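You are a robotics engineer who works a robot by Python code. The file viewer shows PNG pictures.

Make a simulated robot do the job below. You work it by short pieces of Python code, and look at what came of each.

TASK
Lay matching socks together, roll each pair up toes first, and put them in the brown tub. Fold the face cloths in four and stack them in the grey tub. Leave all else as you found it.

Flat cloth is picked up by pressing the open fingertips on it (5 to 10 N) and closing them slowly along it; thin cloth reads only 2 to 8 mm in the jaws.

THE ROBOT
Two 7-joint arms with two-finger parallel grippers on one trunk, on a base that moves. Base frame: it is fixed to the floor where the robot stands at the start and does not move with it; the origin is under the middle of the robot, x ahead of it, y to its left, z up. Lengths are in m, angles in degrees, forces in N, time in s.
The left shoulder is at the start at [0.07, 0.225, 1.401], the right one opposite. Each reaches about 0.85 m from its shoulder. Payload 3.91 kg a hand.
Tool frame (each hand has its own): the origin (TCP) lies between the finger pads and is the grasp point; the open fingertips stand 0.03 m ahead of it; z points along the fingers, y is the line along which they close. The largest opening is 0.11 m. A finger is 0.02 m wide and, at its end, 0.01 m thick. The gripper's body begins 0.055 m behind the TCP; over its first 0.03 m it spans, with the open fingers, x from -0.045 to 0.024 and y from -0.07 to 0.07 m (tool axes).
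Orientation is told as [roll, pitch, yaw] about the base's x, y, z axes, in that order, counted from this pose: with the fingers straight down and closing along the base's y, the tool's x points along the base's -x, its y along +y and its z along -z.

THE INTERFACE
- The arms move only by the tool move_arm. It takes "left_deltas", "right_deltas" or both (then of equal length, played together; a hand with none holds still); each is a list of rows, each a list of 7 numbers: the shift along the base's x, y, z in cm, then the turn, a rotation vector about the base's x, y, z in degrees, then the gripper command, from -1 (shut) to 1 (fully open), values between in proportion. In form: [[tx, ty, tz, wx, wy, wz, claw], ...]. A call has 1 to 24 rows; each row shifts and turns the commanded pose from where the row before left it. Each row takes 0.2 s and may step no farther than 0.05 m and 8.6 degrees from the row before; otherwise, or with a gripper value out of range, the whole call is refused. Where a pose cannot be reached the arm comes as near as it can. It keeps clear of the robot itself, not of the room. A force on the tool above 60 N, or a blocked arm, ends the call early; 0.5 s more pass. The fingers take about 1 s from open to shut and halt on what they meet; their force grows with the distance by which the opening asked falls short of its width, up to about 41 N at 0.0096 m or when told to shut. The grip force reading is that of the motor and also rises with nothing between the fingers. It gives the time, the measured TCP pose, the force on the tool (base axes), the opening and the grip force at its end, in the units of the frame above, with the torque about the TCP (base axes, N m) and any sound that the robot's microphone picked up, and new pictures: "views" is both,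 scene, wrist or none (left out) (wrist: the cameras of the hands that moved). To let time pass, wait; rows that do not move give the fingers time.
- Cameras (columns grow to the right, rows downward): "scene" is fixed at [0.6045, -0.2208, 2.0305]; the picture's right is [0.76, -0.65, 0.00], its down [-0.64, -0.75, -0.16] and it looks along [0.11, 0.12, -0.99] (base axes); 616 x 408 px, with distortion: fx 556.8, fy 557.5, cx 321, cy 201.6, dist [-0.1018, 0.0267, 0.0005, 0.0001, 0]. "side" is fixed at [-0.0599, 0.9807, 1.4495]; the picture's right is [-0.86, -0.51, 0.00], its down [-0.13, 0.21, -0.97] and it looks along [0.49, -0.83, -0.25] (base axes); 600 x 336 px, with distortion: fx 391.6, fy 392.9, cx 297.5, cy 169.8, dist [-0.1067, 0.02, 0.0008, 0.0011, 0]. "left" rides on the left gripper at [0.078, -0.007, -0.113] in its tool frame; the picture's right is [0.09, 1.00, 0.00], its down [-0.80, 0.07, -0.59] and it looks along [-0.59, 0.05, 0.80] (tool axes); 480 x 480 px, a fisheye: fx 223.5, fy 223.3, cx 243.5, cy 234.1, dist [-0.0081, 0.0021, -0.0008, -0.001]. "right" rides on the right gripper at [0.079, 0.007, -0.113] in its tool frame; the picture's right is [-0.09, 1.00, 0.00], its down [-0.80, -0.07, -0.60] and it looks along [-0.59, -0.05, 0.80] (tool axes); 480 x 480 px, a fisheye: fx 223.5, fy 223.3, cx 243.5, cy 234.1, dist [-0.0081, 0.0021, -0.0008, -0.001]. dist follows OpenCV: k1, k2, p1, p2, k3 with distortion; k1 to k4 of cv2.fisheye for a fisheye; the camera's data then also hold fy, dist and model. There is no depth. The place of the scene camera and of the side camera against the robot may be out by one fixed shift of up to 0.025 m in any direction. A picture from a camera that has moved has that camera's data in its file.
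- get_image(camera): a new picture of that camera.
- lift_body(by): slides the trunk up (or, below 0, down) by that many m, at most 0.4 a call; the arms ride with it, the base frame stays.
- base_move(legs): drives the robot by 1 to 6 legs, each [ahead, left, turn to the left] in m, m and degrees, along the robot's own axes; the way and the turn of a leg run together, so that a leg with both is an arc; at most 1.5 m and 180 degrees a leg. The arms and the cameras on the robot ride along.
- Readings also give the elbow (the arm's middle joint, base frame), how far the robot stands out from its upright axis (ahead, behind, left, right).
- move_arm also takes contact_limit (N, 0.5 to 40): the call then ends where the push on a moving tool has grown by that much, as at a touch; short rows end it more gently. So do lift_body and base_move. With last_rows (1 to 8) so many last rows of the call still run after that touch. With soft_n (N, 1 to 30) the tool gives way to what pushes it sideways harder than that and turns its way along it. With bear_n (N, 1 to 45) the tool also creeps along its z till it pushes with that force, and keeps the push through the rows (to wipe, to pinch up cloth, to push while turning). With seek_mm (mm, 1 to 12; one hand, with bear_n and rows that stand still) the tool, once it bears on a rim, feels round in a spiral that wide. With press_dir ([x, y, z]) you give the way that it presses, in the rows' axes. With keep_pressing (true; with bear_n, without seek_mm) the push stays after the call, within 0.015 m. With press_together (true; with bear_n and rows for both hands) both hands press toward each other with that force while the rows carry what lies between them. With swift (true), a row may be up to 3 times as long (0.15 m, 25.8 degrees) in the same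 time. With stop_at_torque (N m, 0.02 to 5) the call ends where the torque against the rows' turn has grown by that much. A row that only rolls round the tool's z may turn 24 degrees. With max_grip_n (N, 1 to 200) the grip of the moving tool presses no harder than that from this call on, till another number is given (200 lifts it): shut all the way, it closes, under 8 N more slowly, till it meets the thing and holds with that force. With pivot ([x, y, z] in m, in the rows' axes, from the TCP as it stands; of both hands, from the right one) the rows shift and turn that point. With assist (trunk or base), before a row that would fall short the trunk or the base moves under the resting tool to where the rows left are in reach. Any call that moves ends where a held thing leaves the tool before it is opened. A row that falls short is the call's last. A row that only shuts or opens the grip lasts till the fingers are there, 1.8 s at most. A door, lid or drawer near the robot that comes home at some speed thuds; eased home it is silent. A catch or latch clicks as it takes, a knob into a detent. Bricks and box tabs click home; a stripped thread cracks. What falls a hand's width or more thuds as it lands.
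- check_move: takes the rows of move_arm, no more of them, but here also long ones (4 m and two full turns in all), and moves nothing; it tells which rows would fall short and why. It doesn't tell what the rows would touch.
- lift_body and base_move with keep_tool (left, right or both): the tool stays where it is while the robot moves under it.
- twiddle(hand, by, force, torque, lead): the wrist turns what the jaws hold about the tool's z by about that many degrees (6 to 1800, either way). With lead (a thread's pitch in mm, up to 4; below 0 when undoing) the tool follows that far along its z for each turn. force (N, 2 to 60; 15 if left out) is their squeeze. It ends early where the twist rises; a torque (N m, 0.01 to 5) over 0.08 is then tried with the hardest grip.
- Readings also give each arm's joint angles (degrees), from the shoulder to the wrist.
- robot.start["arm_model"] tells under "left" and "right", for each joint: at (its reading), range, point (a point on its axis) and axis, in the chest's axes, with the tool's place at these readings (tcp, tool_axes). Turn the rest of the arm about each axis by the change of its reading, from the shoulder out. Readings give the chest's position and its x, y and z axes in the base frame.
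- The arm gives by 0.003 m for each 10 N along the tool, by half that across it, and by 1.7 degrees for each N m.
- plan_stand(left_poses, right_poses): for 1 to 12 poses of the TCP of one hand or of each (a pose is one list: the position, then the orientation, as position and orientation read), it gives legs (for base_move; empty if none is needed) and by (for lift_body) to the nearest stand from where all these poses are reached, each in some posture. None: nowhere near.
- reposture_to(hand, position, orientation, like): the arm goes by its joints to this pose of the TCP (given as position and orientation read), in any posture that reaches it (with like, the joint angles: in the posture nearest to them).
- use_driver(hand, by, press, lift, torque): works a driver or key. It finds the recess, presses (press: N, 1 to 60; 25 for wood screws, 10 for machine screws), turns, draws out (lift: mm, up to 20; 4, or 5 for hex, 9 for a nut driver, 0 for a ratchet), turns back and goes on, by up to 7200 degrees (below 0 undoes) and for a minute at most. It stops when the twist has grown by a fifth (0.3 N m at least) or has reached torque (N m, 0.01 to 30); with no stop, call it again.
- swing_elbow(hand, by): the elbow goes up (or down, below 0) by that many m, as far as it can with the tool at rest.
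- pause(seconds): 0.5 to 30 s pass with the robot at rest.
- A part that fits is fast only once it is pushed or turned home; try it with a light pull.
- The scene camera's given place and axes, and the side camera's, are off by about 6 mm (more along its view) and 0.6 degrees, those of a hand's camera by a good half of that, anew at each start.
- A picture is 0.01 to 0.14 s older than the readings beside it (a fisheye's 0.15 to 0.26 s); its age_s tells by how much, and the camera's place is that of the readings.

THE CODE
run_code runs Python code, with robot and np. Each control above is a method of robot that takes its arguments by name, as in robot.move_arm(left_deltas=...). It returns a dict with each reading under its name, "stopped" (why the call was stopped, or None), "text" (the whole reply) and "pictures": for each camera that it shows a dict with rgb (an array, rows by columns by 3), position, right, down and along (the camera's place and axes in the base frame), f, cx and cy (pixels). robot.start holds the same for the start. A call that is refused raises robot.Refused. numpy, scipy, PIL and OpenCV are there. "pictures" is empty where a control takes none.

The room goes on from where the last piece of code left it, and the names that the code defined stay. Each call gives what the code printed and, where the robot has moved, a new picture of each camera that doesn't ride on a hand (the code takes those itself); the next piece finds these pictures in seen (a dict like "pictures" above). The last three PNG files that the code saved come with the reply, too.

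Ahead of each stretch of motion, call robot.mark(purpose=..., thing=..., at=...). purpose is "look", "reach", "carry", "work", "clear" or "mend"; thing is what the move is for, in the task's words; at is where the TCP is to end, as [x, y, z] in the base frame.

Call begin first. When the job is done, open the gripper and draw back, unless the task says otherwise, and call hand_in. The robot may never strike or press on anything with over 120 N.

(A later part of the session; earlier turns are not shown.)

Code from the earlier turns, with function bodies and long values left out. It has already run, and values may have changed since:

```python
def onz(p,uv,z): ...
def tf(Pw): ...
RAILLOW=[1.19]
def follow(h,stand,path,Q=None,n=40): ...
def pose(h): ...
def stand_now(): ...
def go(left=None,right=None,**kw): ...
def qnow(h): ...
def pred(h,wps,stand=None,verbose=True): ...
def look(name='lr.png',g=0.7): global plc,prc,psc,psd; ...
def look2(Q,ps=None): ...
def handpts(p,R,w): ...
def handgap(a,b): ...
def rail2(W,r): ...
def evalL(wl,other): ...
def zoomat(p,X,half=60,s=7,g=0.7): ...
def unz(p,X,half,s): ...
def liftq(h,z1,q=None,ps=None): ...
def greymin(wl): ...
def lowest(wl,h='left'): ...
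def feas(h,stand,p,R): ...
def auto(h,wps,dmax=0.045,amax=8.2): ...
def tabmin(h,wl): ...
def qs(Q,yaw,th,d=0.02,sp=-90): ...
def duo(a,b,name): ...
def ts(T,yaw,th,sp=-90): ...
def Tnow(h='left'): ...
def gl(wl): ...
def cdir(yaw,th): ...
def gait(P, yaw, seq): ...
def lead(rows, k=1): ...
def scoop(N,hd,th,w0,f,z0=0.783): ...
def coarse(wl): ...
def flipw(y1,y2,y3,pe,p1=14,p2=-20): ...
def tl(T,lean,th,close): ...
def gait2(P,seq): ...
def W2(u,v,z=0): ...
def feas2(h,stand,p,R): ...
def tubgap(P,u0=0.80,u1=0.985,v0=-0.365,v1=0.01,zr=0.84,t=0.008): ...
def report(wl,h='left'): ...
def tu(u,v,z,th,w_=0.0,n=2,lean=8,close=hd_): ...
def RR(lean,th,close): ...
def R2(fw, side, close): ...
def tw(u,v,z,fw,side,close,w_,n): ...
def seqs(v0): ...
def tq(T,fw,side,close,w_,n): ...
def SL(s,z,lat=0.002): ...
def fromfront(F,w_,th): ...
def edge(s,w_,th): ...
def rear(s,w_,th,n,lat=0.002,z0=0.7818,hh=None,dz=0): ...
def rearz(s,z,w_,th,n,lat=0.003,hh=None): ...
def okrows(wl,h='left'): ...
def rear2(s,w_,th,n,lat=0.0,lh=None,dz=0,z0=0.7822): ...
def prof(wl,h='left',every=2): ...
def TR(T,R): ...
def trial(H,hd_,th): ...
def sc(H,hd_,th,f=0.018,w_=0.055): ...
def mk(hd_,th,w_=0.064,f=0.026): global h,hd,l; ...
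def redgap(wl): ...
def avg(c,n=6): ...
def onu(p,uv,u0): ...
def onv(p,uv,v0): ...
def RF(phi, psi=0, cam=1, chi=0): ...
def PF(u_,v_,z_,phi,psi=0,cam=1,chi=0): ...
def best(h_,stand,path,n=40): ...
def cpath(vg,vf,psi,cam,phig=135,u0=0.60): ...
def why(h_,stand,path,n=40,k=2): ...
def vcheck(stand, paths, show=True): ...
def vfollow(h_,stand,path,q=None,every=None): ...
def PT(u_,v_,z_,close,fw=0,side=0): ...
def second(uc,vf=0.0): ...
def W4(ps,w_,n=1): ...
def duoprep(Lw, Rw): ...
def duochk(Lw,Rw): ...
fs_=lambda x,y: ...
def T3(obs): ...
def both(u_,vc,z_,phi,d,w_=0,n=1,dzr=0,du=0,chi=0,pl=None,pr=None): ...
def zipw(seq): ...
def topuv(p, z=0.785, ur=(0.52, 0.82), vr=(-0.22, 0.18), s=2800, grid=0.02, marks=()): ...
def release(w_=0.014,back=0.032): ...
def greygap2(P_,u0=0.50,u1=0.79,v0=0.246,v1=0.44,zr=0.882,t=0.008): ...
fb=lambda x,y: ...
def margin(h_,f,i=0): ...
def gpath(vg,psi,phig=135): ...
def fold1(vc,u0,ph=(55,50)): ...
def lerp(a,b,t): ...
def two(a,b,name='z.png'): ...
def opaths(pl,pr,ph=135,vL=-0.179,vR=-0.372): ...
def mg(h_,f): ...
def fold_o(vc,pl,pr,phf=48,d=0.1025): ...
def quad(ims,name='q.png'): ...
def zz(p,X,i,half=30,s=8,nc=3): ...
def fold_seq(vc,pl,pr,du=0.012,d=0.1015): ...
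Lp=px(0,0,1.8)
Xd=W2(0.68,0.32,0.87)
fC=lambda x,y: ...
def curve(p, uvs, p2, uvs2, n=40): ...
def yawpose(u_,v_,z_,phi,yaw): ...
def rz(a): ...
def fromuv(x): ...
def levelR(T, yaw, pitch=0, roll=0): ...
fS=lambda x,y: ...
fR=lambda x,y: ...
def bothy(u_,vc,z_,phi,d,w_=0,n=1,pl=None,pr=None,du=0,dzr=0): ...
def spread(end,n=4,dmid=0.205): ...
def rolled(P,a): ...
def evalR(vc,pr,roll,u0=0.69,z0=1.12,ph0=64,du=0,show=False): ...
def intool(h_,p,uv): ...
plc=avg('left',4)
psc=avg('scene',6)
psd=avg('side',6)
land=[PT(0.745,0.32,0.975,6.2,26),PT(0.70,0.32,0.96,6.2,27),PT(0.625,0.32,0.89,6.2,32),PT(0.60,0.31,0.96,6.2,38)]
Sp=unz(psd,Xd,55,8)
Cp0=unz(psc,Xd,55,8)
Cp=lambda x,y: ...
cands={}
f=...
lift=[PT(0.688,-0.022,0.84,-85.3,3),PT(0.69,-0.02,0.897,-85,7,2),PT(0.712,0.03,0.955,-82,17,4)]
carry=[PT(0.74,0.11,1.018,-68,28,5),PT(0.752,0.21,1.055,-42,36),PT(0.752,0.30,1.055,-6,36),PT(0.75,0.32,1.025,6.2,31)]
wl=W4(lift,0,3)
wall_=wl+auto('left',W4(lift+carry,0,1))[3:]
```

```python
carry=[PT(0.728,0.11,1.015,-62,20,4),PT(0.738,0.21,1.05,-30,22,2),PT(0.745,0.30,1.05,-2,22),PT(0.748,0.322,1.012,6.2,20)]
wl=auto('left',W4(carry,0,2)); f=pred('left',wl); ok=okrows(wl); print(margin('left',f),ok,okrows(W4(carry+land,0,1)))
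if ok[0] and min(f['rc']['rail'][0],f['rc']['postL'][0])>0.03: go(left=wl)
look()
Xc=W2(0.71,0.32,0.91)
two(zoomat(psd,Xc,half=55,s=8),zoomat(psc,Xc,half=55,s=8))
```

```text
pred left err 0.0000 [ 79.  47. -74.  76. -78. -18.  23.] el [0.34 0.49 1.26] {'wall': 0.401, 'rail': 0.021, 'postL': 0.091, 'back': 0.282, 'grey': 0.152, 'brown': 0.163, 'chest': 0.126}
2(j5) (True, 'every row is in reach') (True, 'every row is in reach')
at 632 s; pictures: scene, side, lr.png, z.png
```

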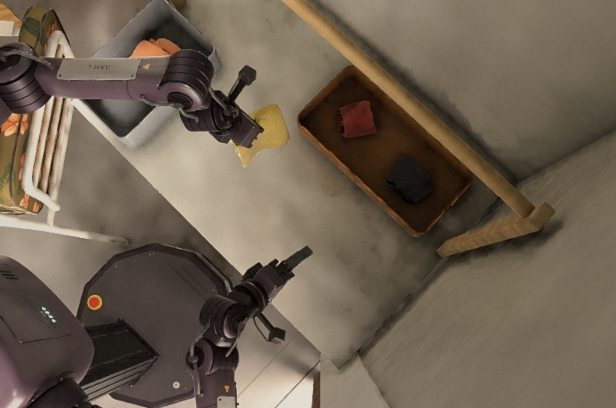

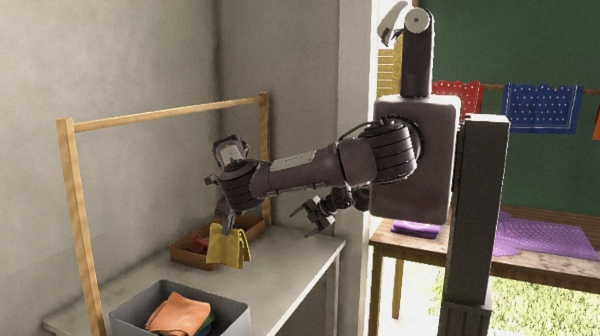

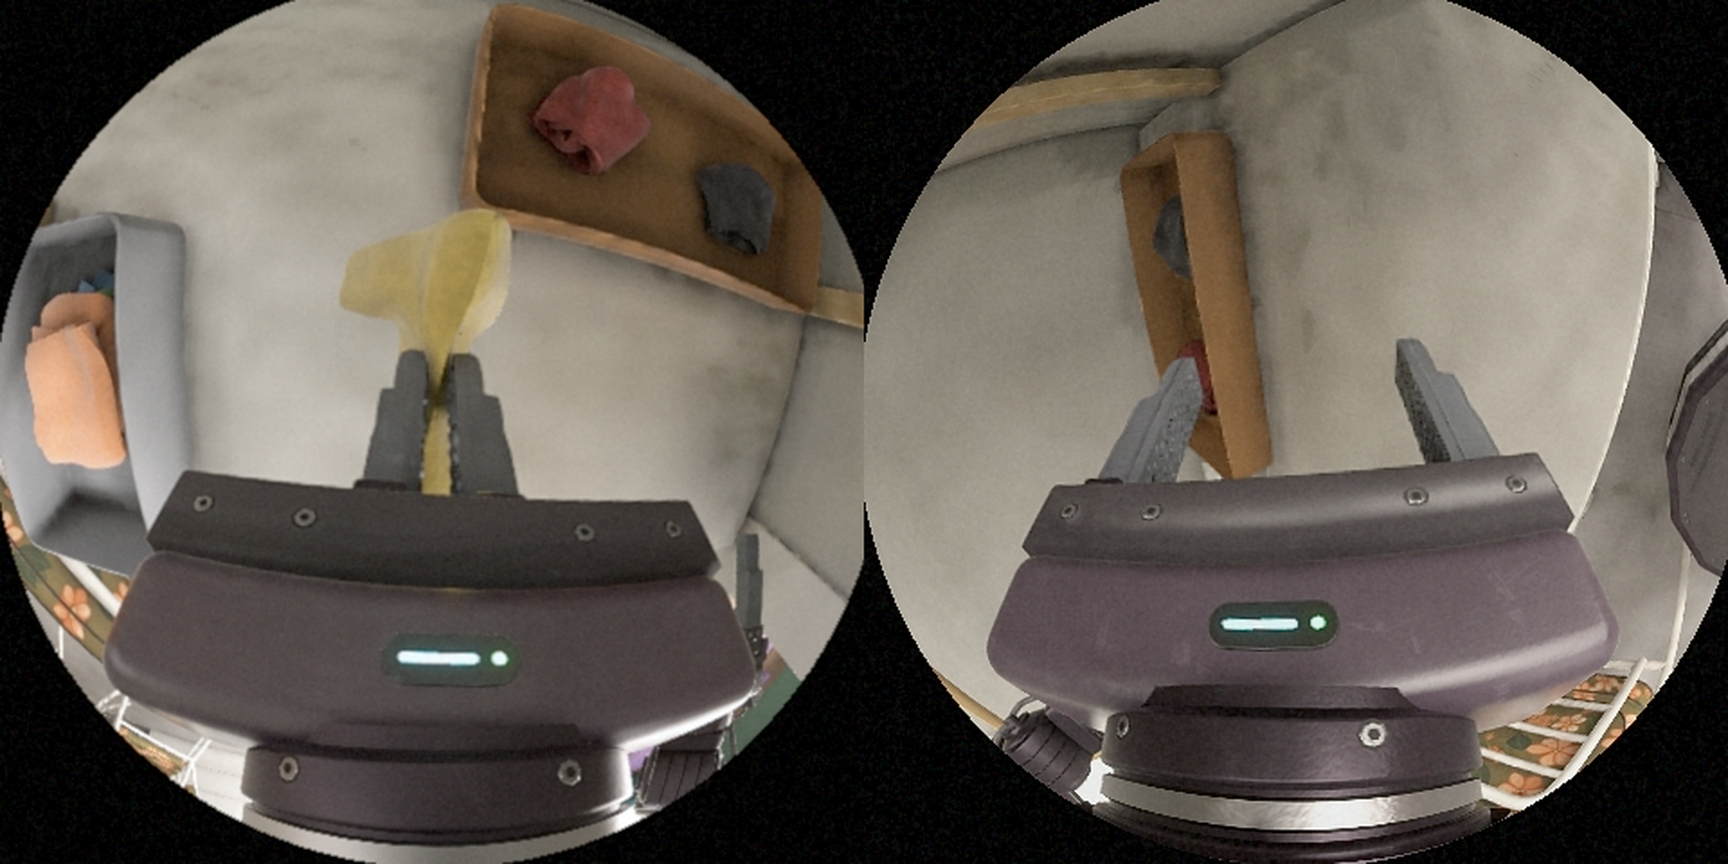

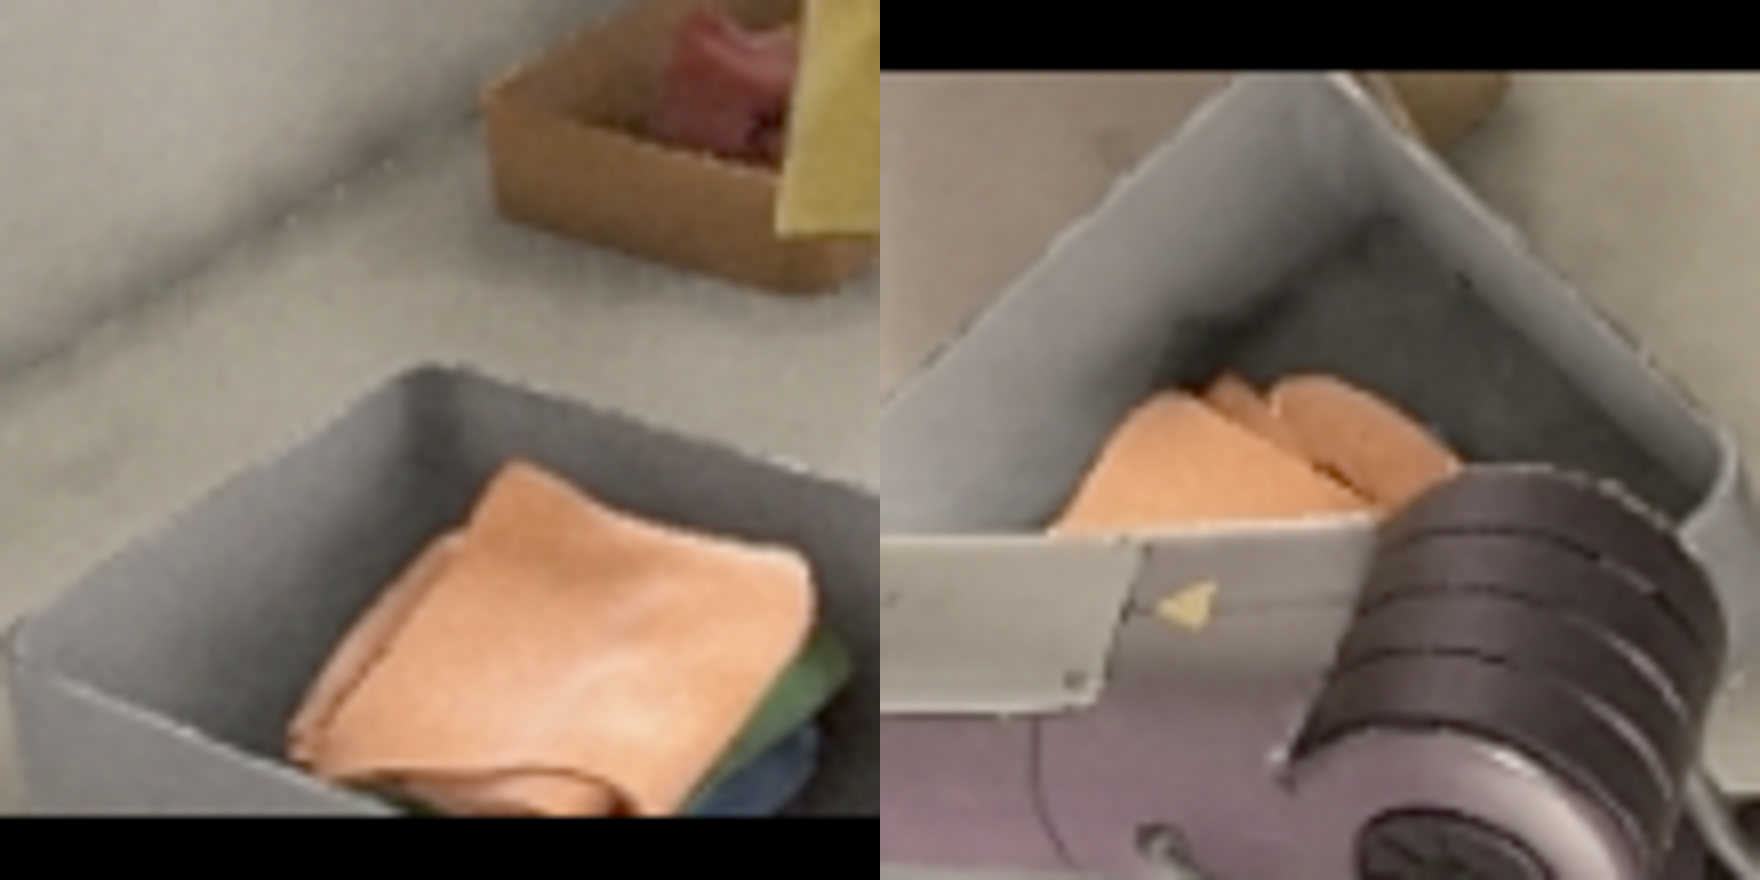

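```python
RAILLOW[0]=1.31
carry=[PT(0.728,0.11,1.015,-62,22,5),PT(0.738,0.21,1.05,-30,26,3),PT(0.745,0.30,1.05,-2,25),PT(0.748,0.322,1.012,6.2,21)]
wl=auto('left',W4(carry,0,2)); f=pred('left',wl); ok=okrows(wl); print(margin('left',f),ok,okrows(W4(carry+land,0,1)))
if ok[0] and min(f['rc']['rail'][0],f['rc']['postL'][0])>0.04: go(left=wl)
look()
two(zoomat(psd,Xc,half=55,s=8),zoomat(psc,Xc,half=55,s=8))
```

```text
pred left err 0.0000 [ 73.  47. -65.  77. -80. -23.  21.] el [0.34 0.49 1.24] {'wall': 0.401, 'rail': 0.093, 'postL': 0.093, 'back': 0.284, 'grey': 0.152, 'brown': 0.163, 'chest': 0.126}
2(j5) (True, 'every row is in reach') (True, 'every row is in reach')
  text: ["left joints allow a turn about the tool's z of: [210.0, -150.0]", 'stops so far: 1, the hardest at 101 N']
  left [0.6991, 0.4002, 1.0398] [21.3, -0.1, -83.8] F [-0.2, -0.9, 1.8] w 0.0078 g 40.5 q [82.8, 50.0, -79.8, 80.2, -74.6, -15.4, 26.0] el [0.336, 0.501, 1.272]
  right [0.5777, -0.1587, 0.9201] [-50.0, 3.9, 91.9] F [1.6, -1.3, 1.0] w 0.0802 g 0.0 q [-10.0, 57.1, -41.1, 126.1, 30.4, -54.2, -48.8] el [0.222, -0.431, 1.121]
  t 635.2 stand (0.1136, 0.0276, 7.1, 1.2944)
at 636 s; pictures: scene, side, lr.png, z.png
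```

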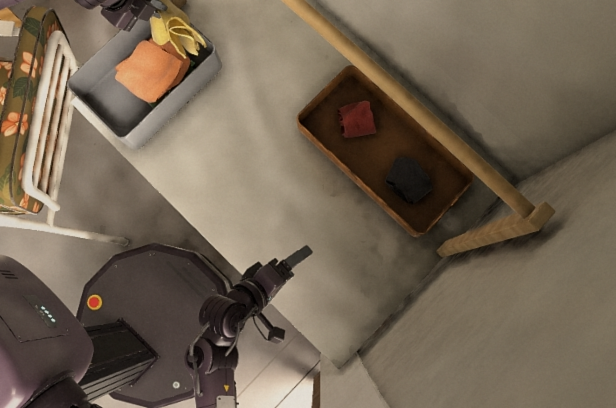

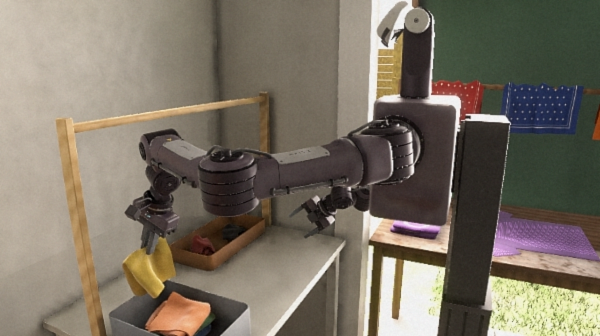

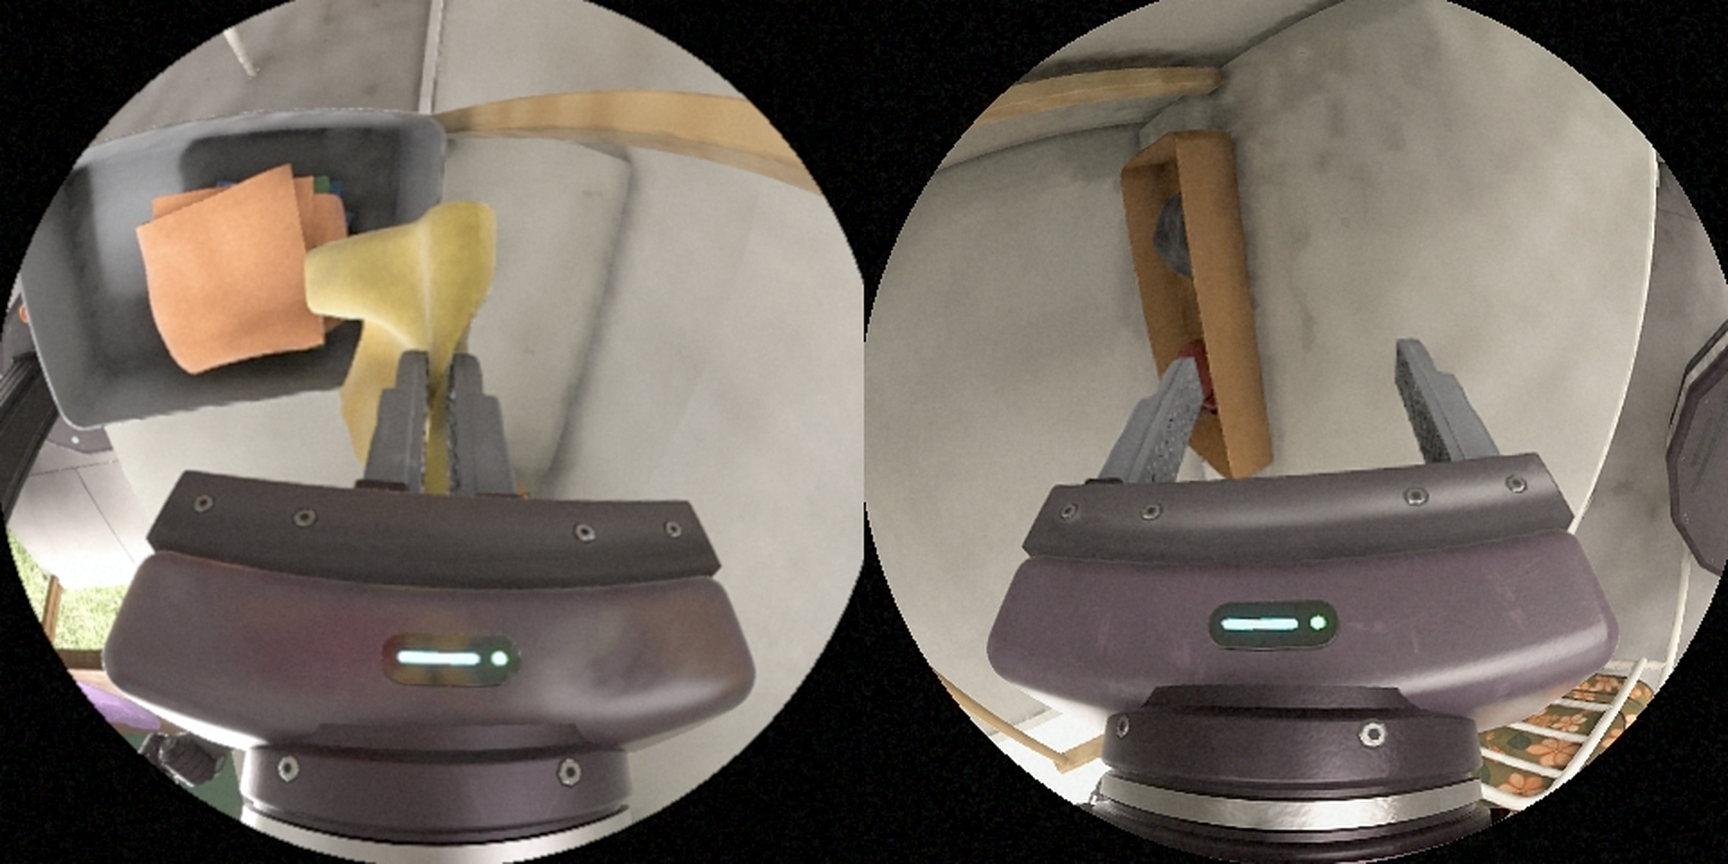

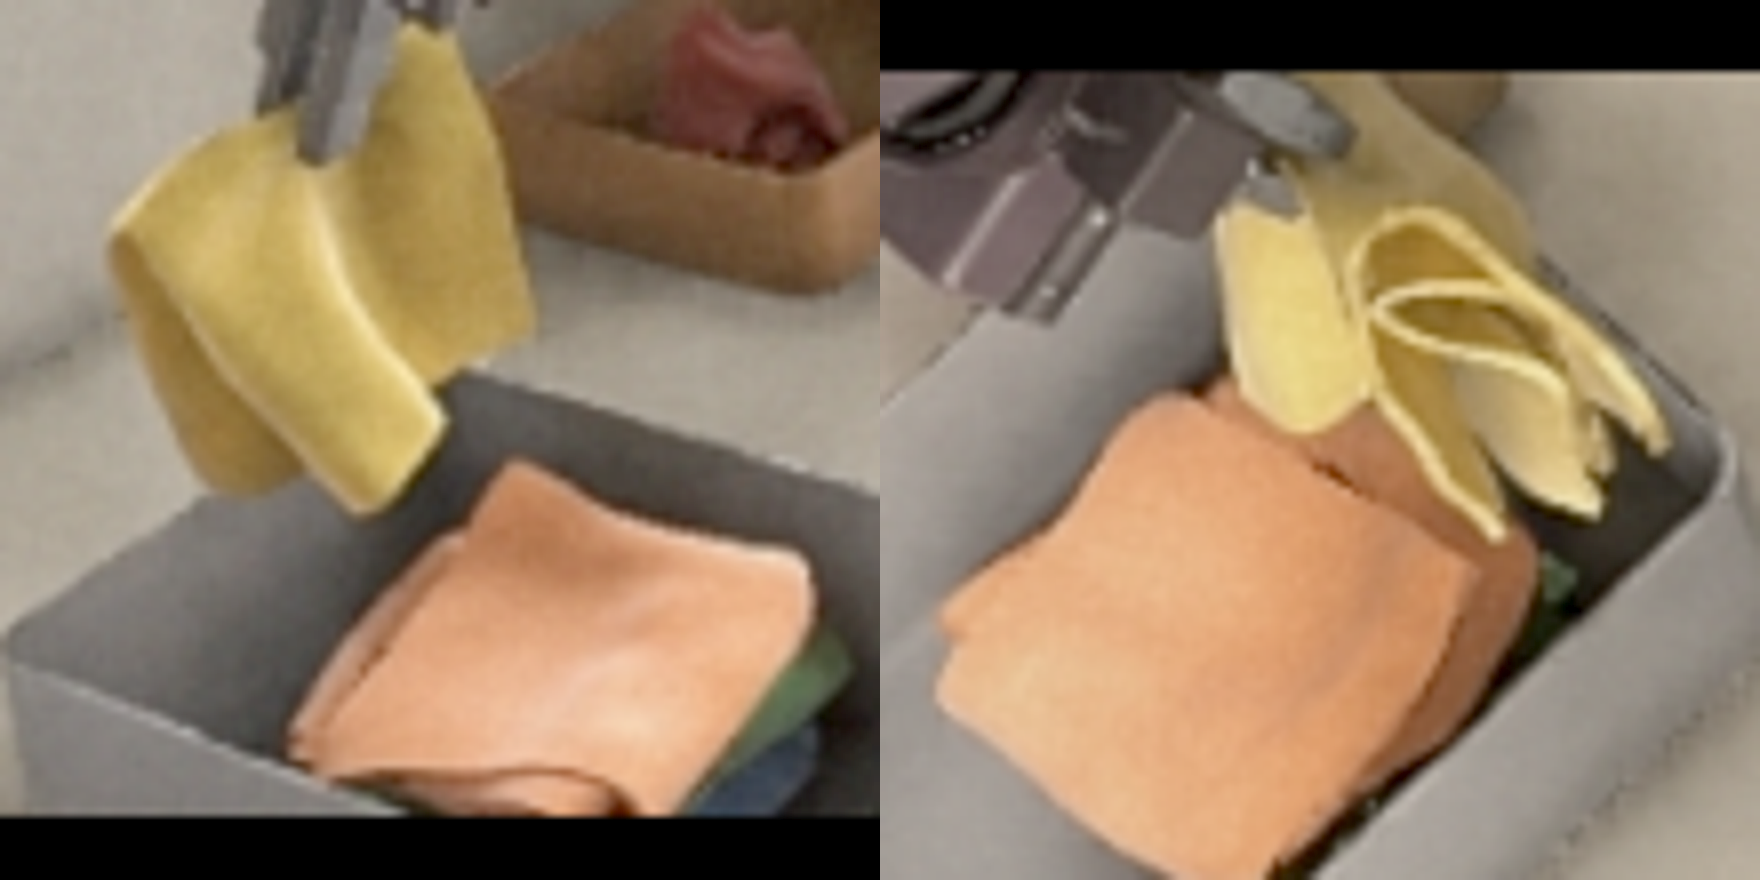

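```python
Sp=unz(psd,Xc,55,8); Cp0=unz(psc,Xc,55,8); Cp=lambda x,y:Cp0(x-880,y)
print('near tube a',T3([(psd,Sp(362,516)),(plc,Lp(310,252)),(psc,Cp(1245,392))]))
print('near tube b',T3([(psd,Sp(446,420)),(plc,Lp(309,310)),(psc,Cp(1305,433))]))
print('near hem',T3([(psd,Sp(535,335)),(plc,Lp(342,392)),(psc,Cp(1497,540))]))
print('far tube',T3([(psd,Sp(230,495)),(plc,Lp(440,208))]))
print('far hem at z .92',tf(onz(psc,Cp(1662,452),0.92)),tf(onz(psc,Cp(1597,516),0.91)))
print('orange top far-left',T3([(psd,Sp(315,772)),(plc,Lp(290,164)),(psc,Cp(1170,394))]))
print('orange top far-right',T3([(psd,Sp(517,460)),(plc,Lp(323,345)),(psc,Cp(1478,570))]))
print('orange lower far',T3([(plc,Lp(340,197)),(psc,Cp(1290,380))]))
print('orange near-left',T3([(plc,Lp(137,228)),(psc,Cp(938,690))]),'near right',T3([(plc,Lp(192,374)),(psd,Sp(808,565))]))
```

```text
near tube a (array([0.7095, 0.3518, 0.9023]), [array([ 1.4, -0.4]), array([-0.8, -2.4]), array([ 0.9, -1. ])])
near tube b (array([0.707 , 0.3195, 0.9194]), [array([-0.1, -0.4]), array([-0.3, -0.9]), array([0.2, 0.4])])
near hem (array([0.7236, 0.2592, 0.9157]), [array([-0.2, -0.6]), array([-1.9, -1.2]), array([ 0.8, -0. ])])
far tube (array([0.7797, 0.3654, 0.8969]), [array([-6. , -0.3]), array([-10.7,   7.5])])
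far hem at z .92 [[0.7703 0.2437 0.92  ]] [[0.7469 0.2481 0.91  ]]
orange top far-left (array([0.6986, 0.4015, 0.8426]), [array([-0.9,  0.1]), array([-1.5,  1.2]), array([ 0.2, -0.1])])
orange top far-right (array([0.7187, 0.2766, 0.8777]), [array([ 0.5, -0.3]), array([-0.2, -1. ]), array([ 0.3, -0.2])])
orange lower far (array([0.7304, 0.377 , 0.8465]), [array([-4.3,  0.2]), array([ 1.6, -1.8])])
orange near-left (array([0.5903, 0.3751, 0.8568]), [array([-1.2, -0.3]), array([ 0.8, -0.2])]) near right (array([0.6148, 0.2574, 0.8562]), [array([ 0.2, -0.8]), array([ 0.3, -0.3])])
at 636 s; pictures: none, as the robot has not moved
```

```python
wl=W4([PT(0.746,0.328,0.982,6.2,20),PT(0.768,0.328,0.969,6.2,20),PT(0.767,0.328,0.955,6.2,20)],0,2)
ok=okrows(wl); print(ok)
if ok[0]: go(left=wl)
look()
Xc=W2(0.71,0.32,0.89)
two(zoomat(psd,Xc,half=55,s=8),zoomat(psc,Xc,half=55,s=8))
```

```text
(True, 'every row is in reach')
  text: ["left joints allow a turn about the tool's z of: [220.0, -170.0]", 'stops so far: 1, the hardest at 101 N']
  left [0.7165, 0.4064, 0.9833] [20.0, 0.2, -83.7] F [0.5, -1.1, 1.8] w 0.0078 g 40.5 q [79.2, 45.6, -83.7, 71.1, -67.3, -14.7, 21.0] el [0.352, 0.486, 1.256]
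  right [0.5775, -0.159, 0.92] [-50.0, 3.8, 91.9] F [1.4, -1.4, 1.1] w 0.0802 g 0.0 q [-10.0, 57.0, -41.2, 125.9, 30.5, -54.1, -48.8] el [0.222, -0.431, 1.121]
  t 638.3 stand (0.1136, 0.0276, 7.1, 1.2954)
at 638 s; pictures: scene, side, lr.png, z.png
```

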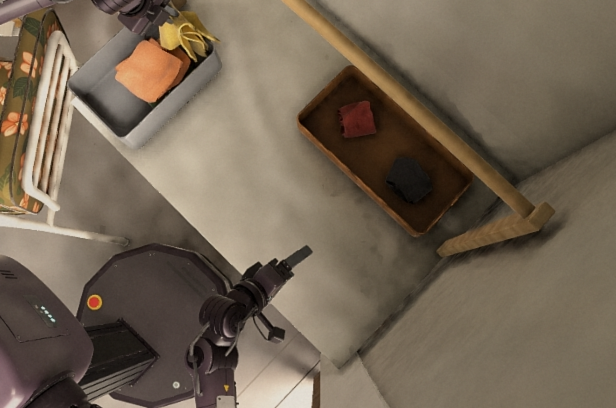

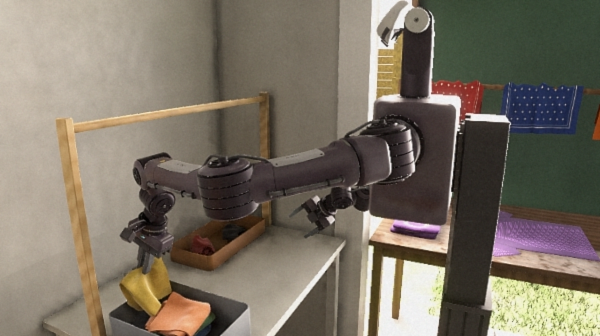

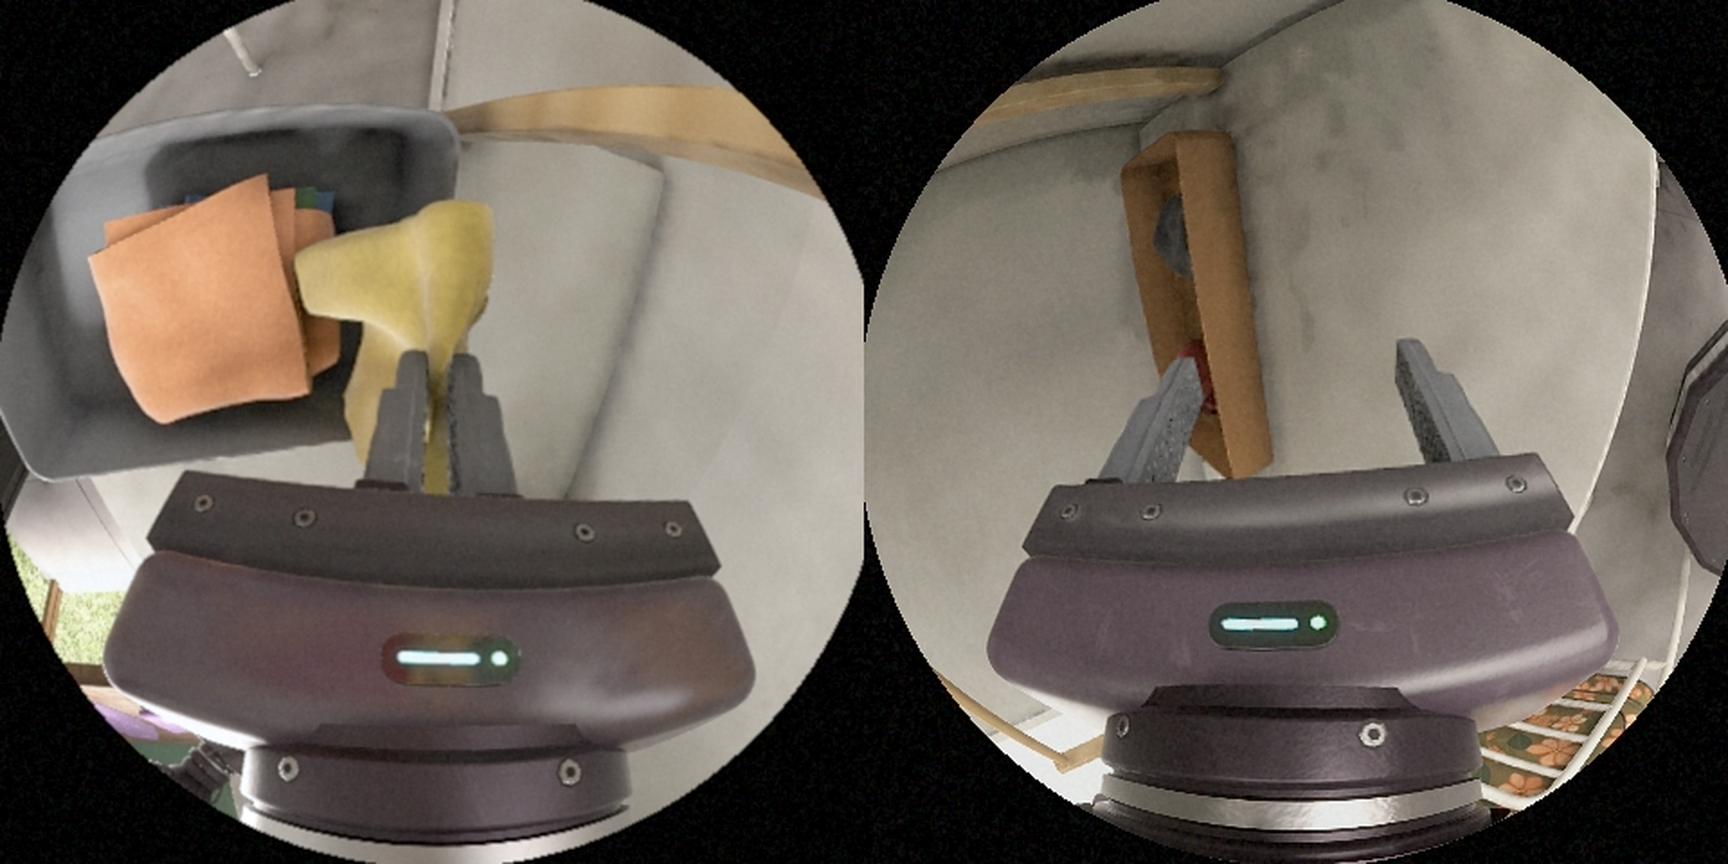

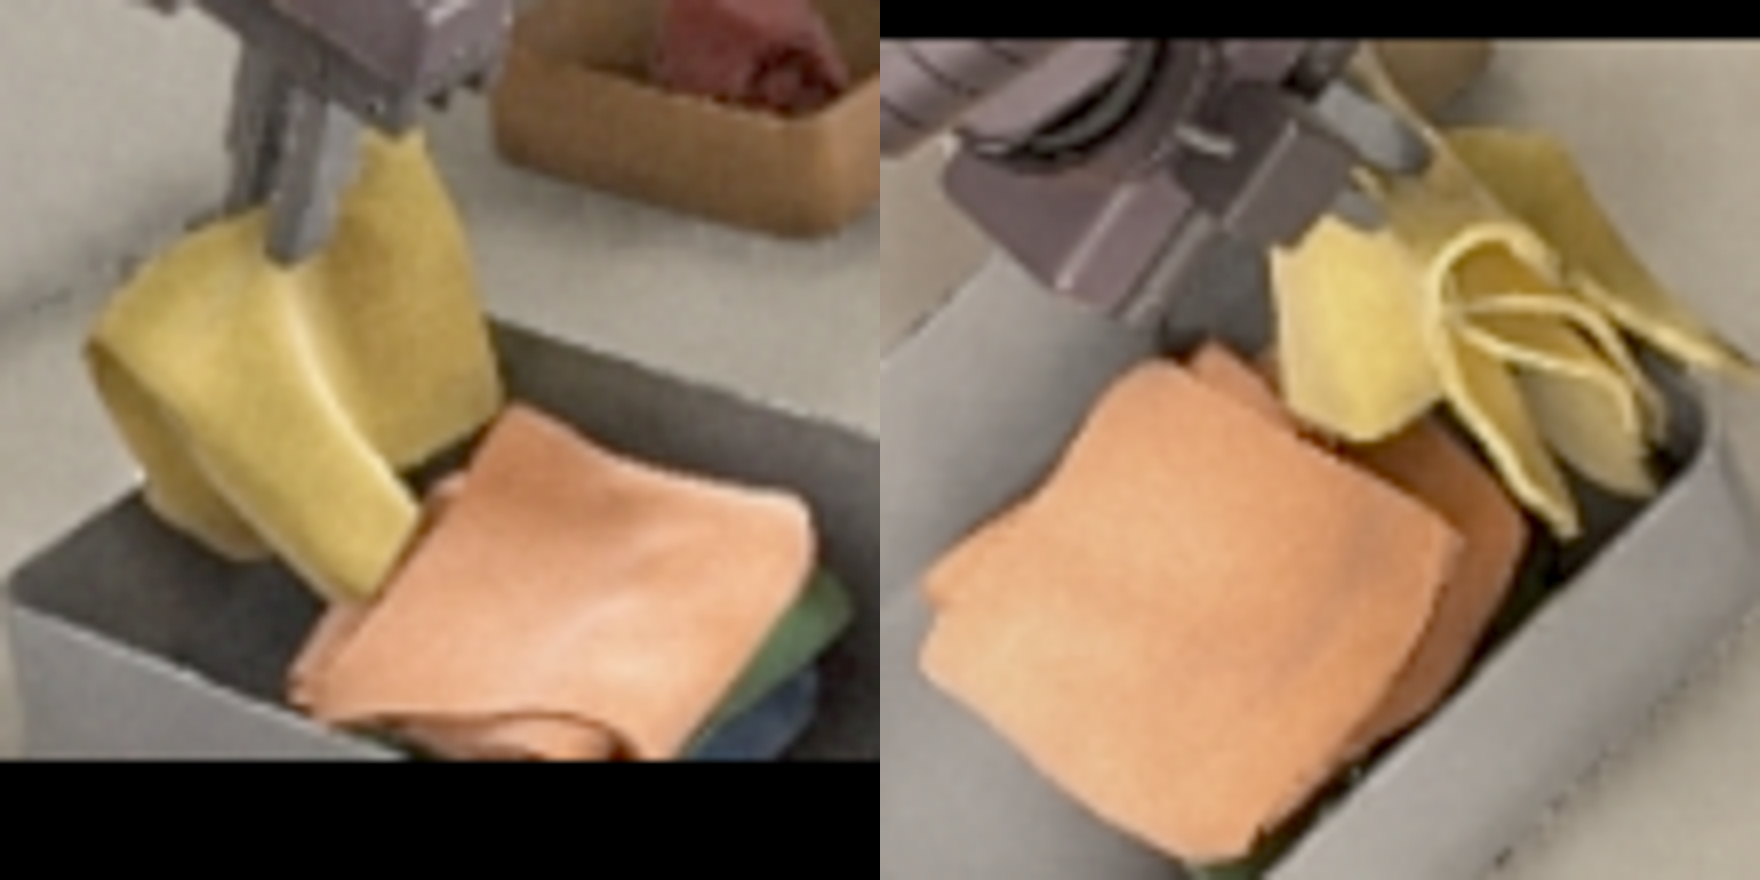

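```python
wl=W4([PT(0.748,0.328,0.960,6.2,22),PT(0.722,0.328,0.961,6.2,25)],0,2)
ok=okrows(wl); print(ok)
if ok[0]: go(left=wl)
look()
two(zoomat(psd,Xc,half=55,s=8),zoomat(psc,Xc,half=55,s=8))
```

```text
(True, 'every row is in reach')
  text: ["left joints allow a turn about the tool's z of: [210.0, -150.0]", 'stops so far: 1, the hardest at 101 N']
  left [0.6695, 0.403, 0.9885] [24.9, 0.0, -83.8] F [-0.7, -1.1, 0.3] w 0.0078 g 40.4 q [75.7, 57.4, -82.0, 90.5, -63.3, -20.0, 26.2] el [0.3, 0.522, 1.254]
  right [0.5778, -0.1588, 0.9198] [-50.0, 3.8, 91.9] F [1.3, -1.2, 1.5] w 0.0802 g 0.0 q [-9.9, 57.0, -41.2, 125.9, 30.4, -54.1, -48.8] el [0.222, -0.431, 1.121]
  t 639.8 stand (0.1136, 0.0276, 7.1, 1.2954)
at 640 s; pictures: scene, side, lr.png, z.png
```

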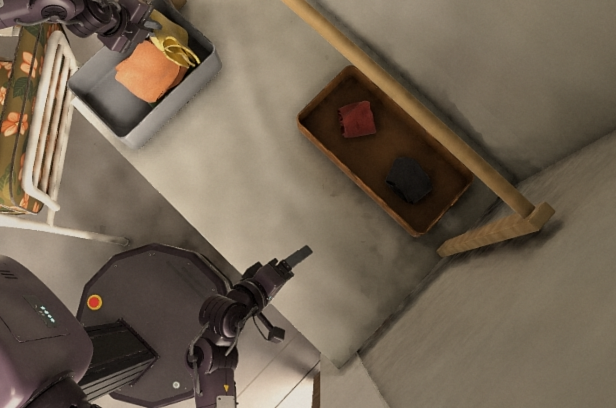

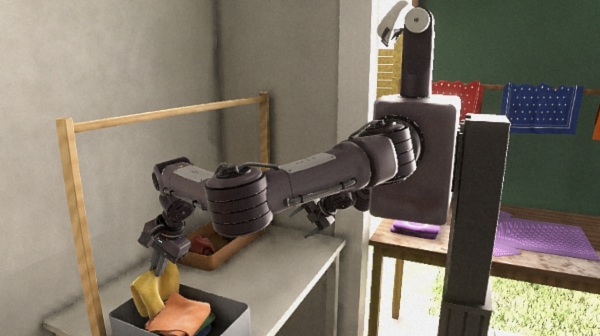

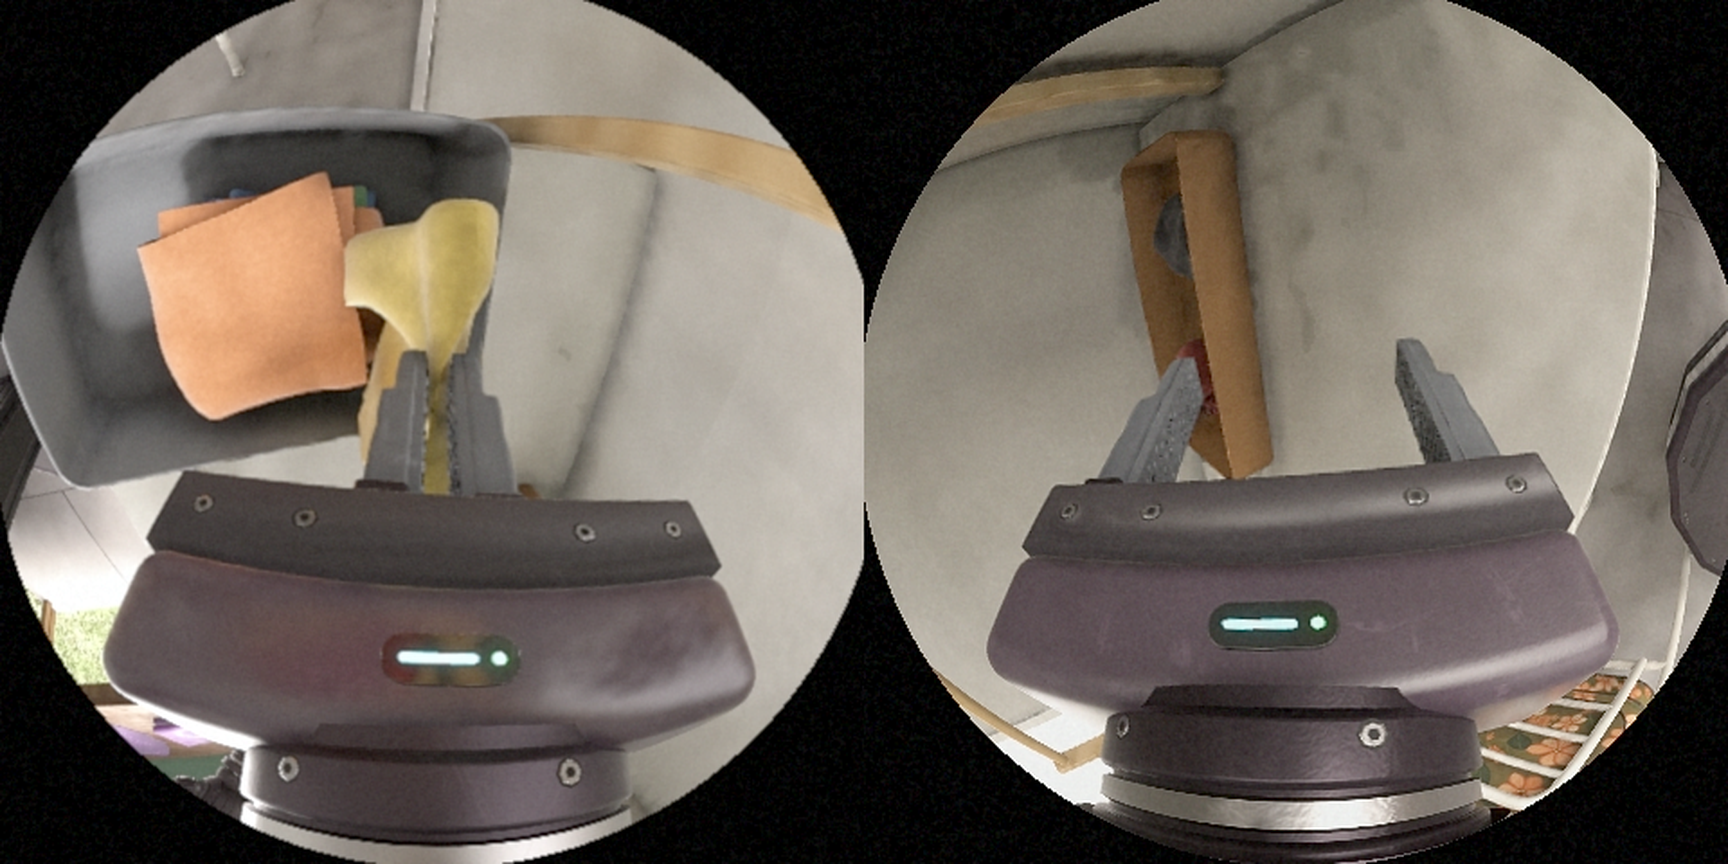

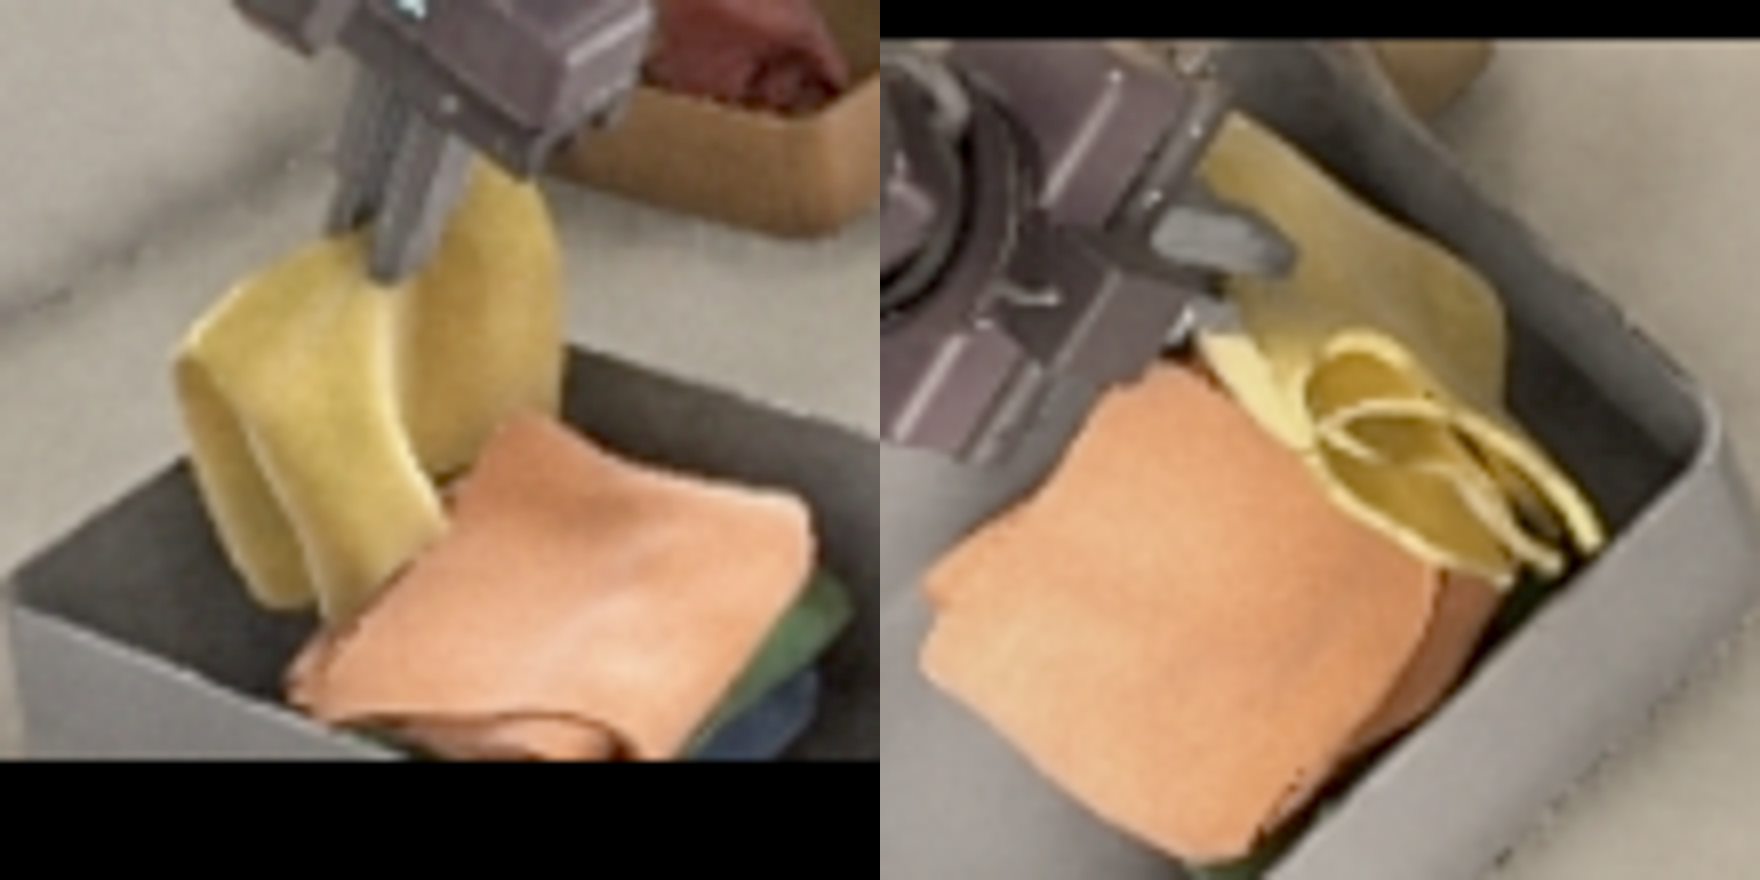

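```python
wl=W4([PT(0.695,0.328,0.959,6.2,27),PT(0.668,0.328,0.949,6.2,29),PT(0.645,0.328,0.931,6.2,31)],0,2)
ok=okrows(wl); print(ok)
if ok[0]: go(left=wl)
look()
two(zoomat(psd,Xd,half=55,s=8),zoomat(psc,Xd,half=55,s=8))
```

```text
(True, 'every row is in reach')
  text: ["left joints allow a turn about the tool's z of: [200.0, -150.0]", 'stops so far: 1, the hardest at 101 N']
  left [0.5903, 0.3942, 0.9568] [30.9, 0.2, -83.9] F [0.6, -0.5, 1.3] w 0.0078 g 40.2 q [66.5, 72.1, -84.2, 111.3, -48.8, -29.4, 26.4] el [0.226, 0.55, 1.253]
  right [0.5776, -0.1587, 0.9199] [-50.0, 3.9, 91.9] F [1.6, -1.4, 1.1] w 0.0802 g 0.0 q [-9.9, 56.9, -41.1, 125.8, 30.3, -54.1, -48.7] el [0.222, -0.43, 1.121]
  t 642.2 stand (0.1136, 0.0276, 7.1, 1.2954)
at 643 s; pictures: scene, side, lr.png, z.png
```

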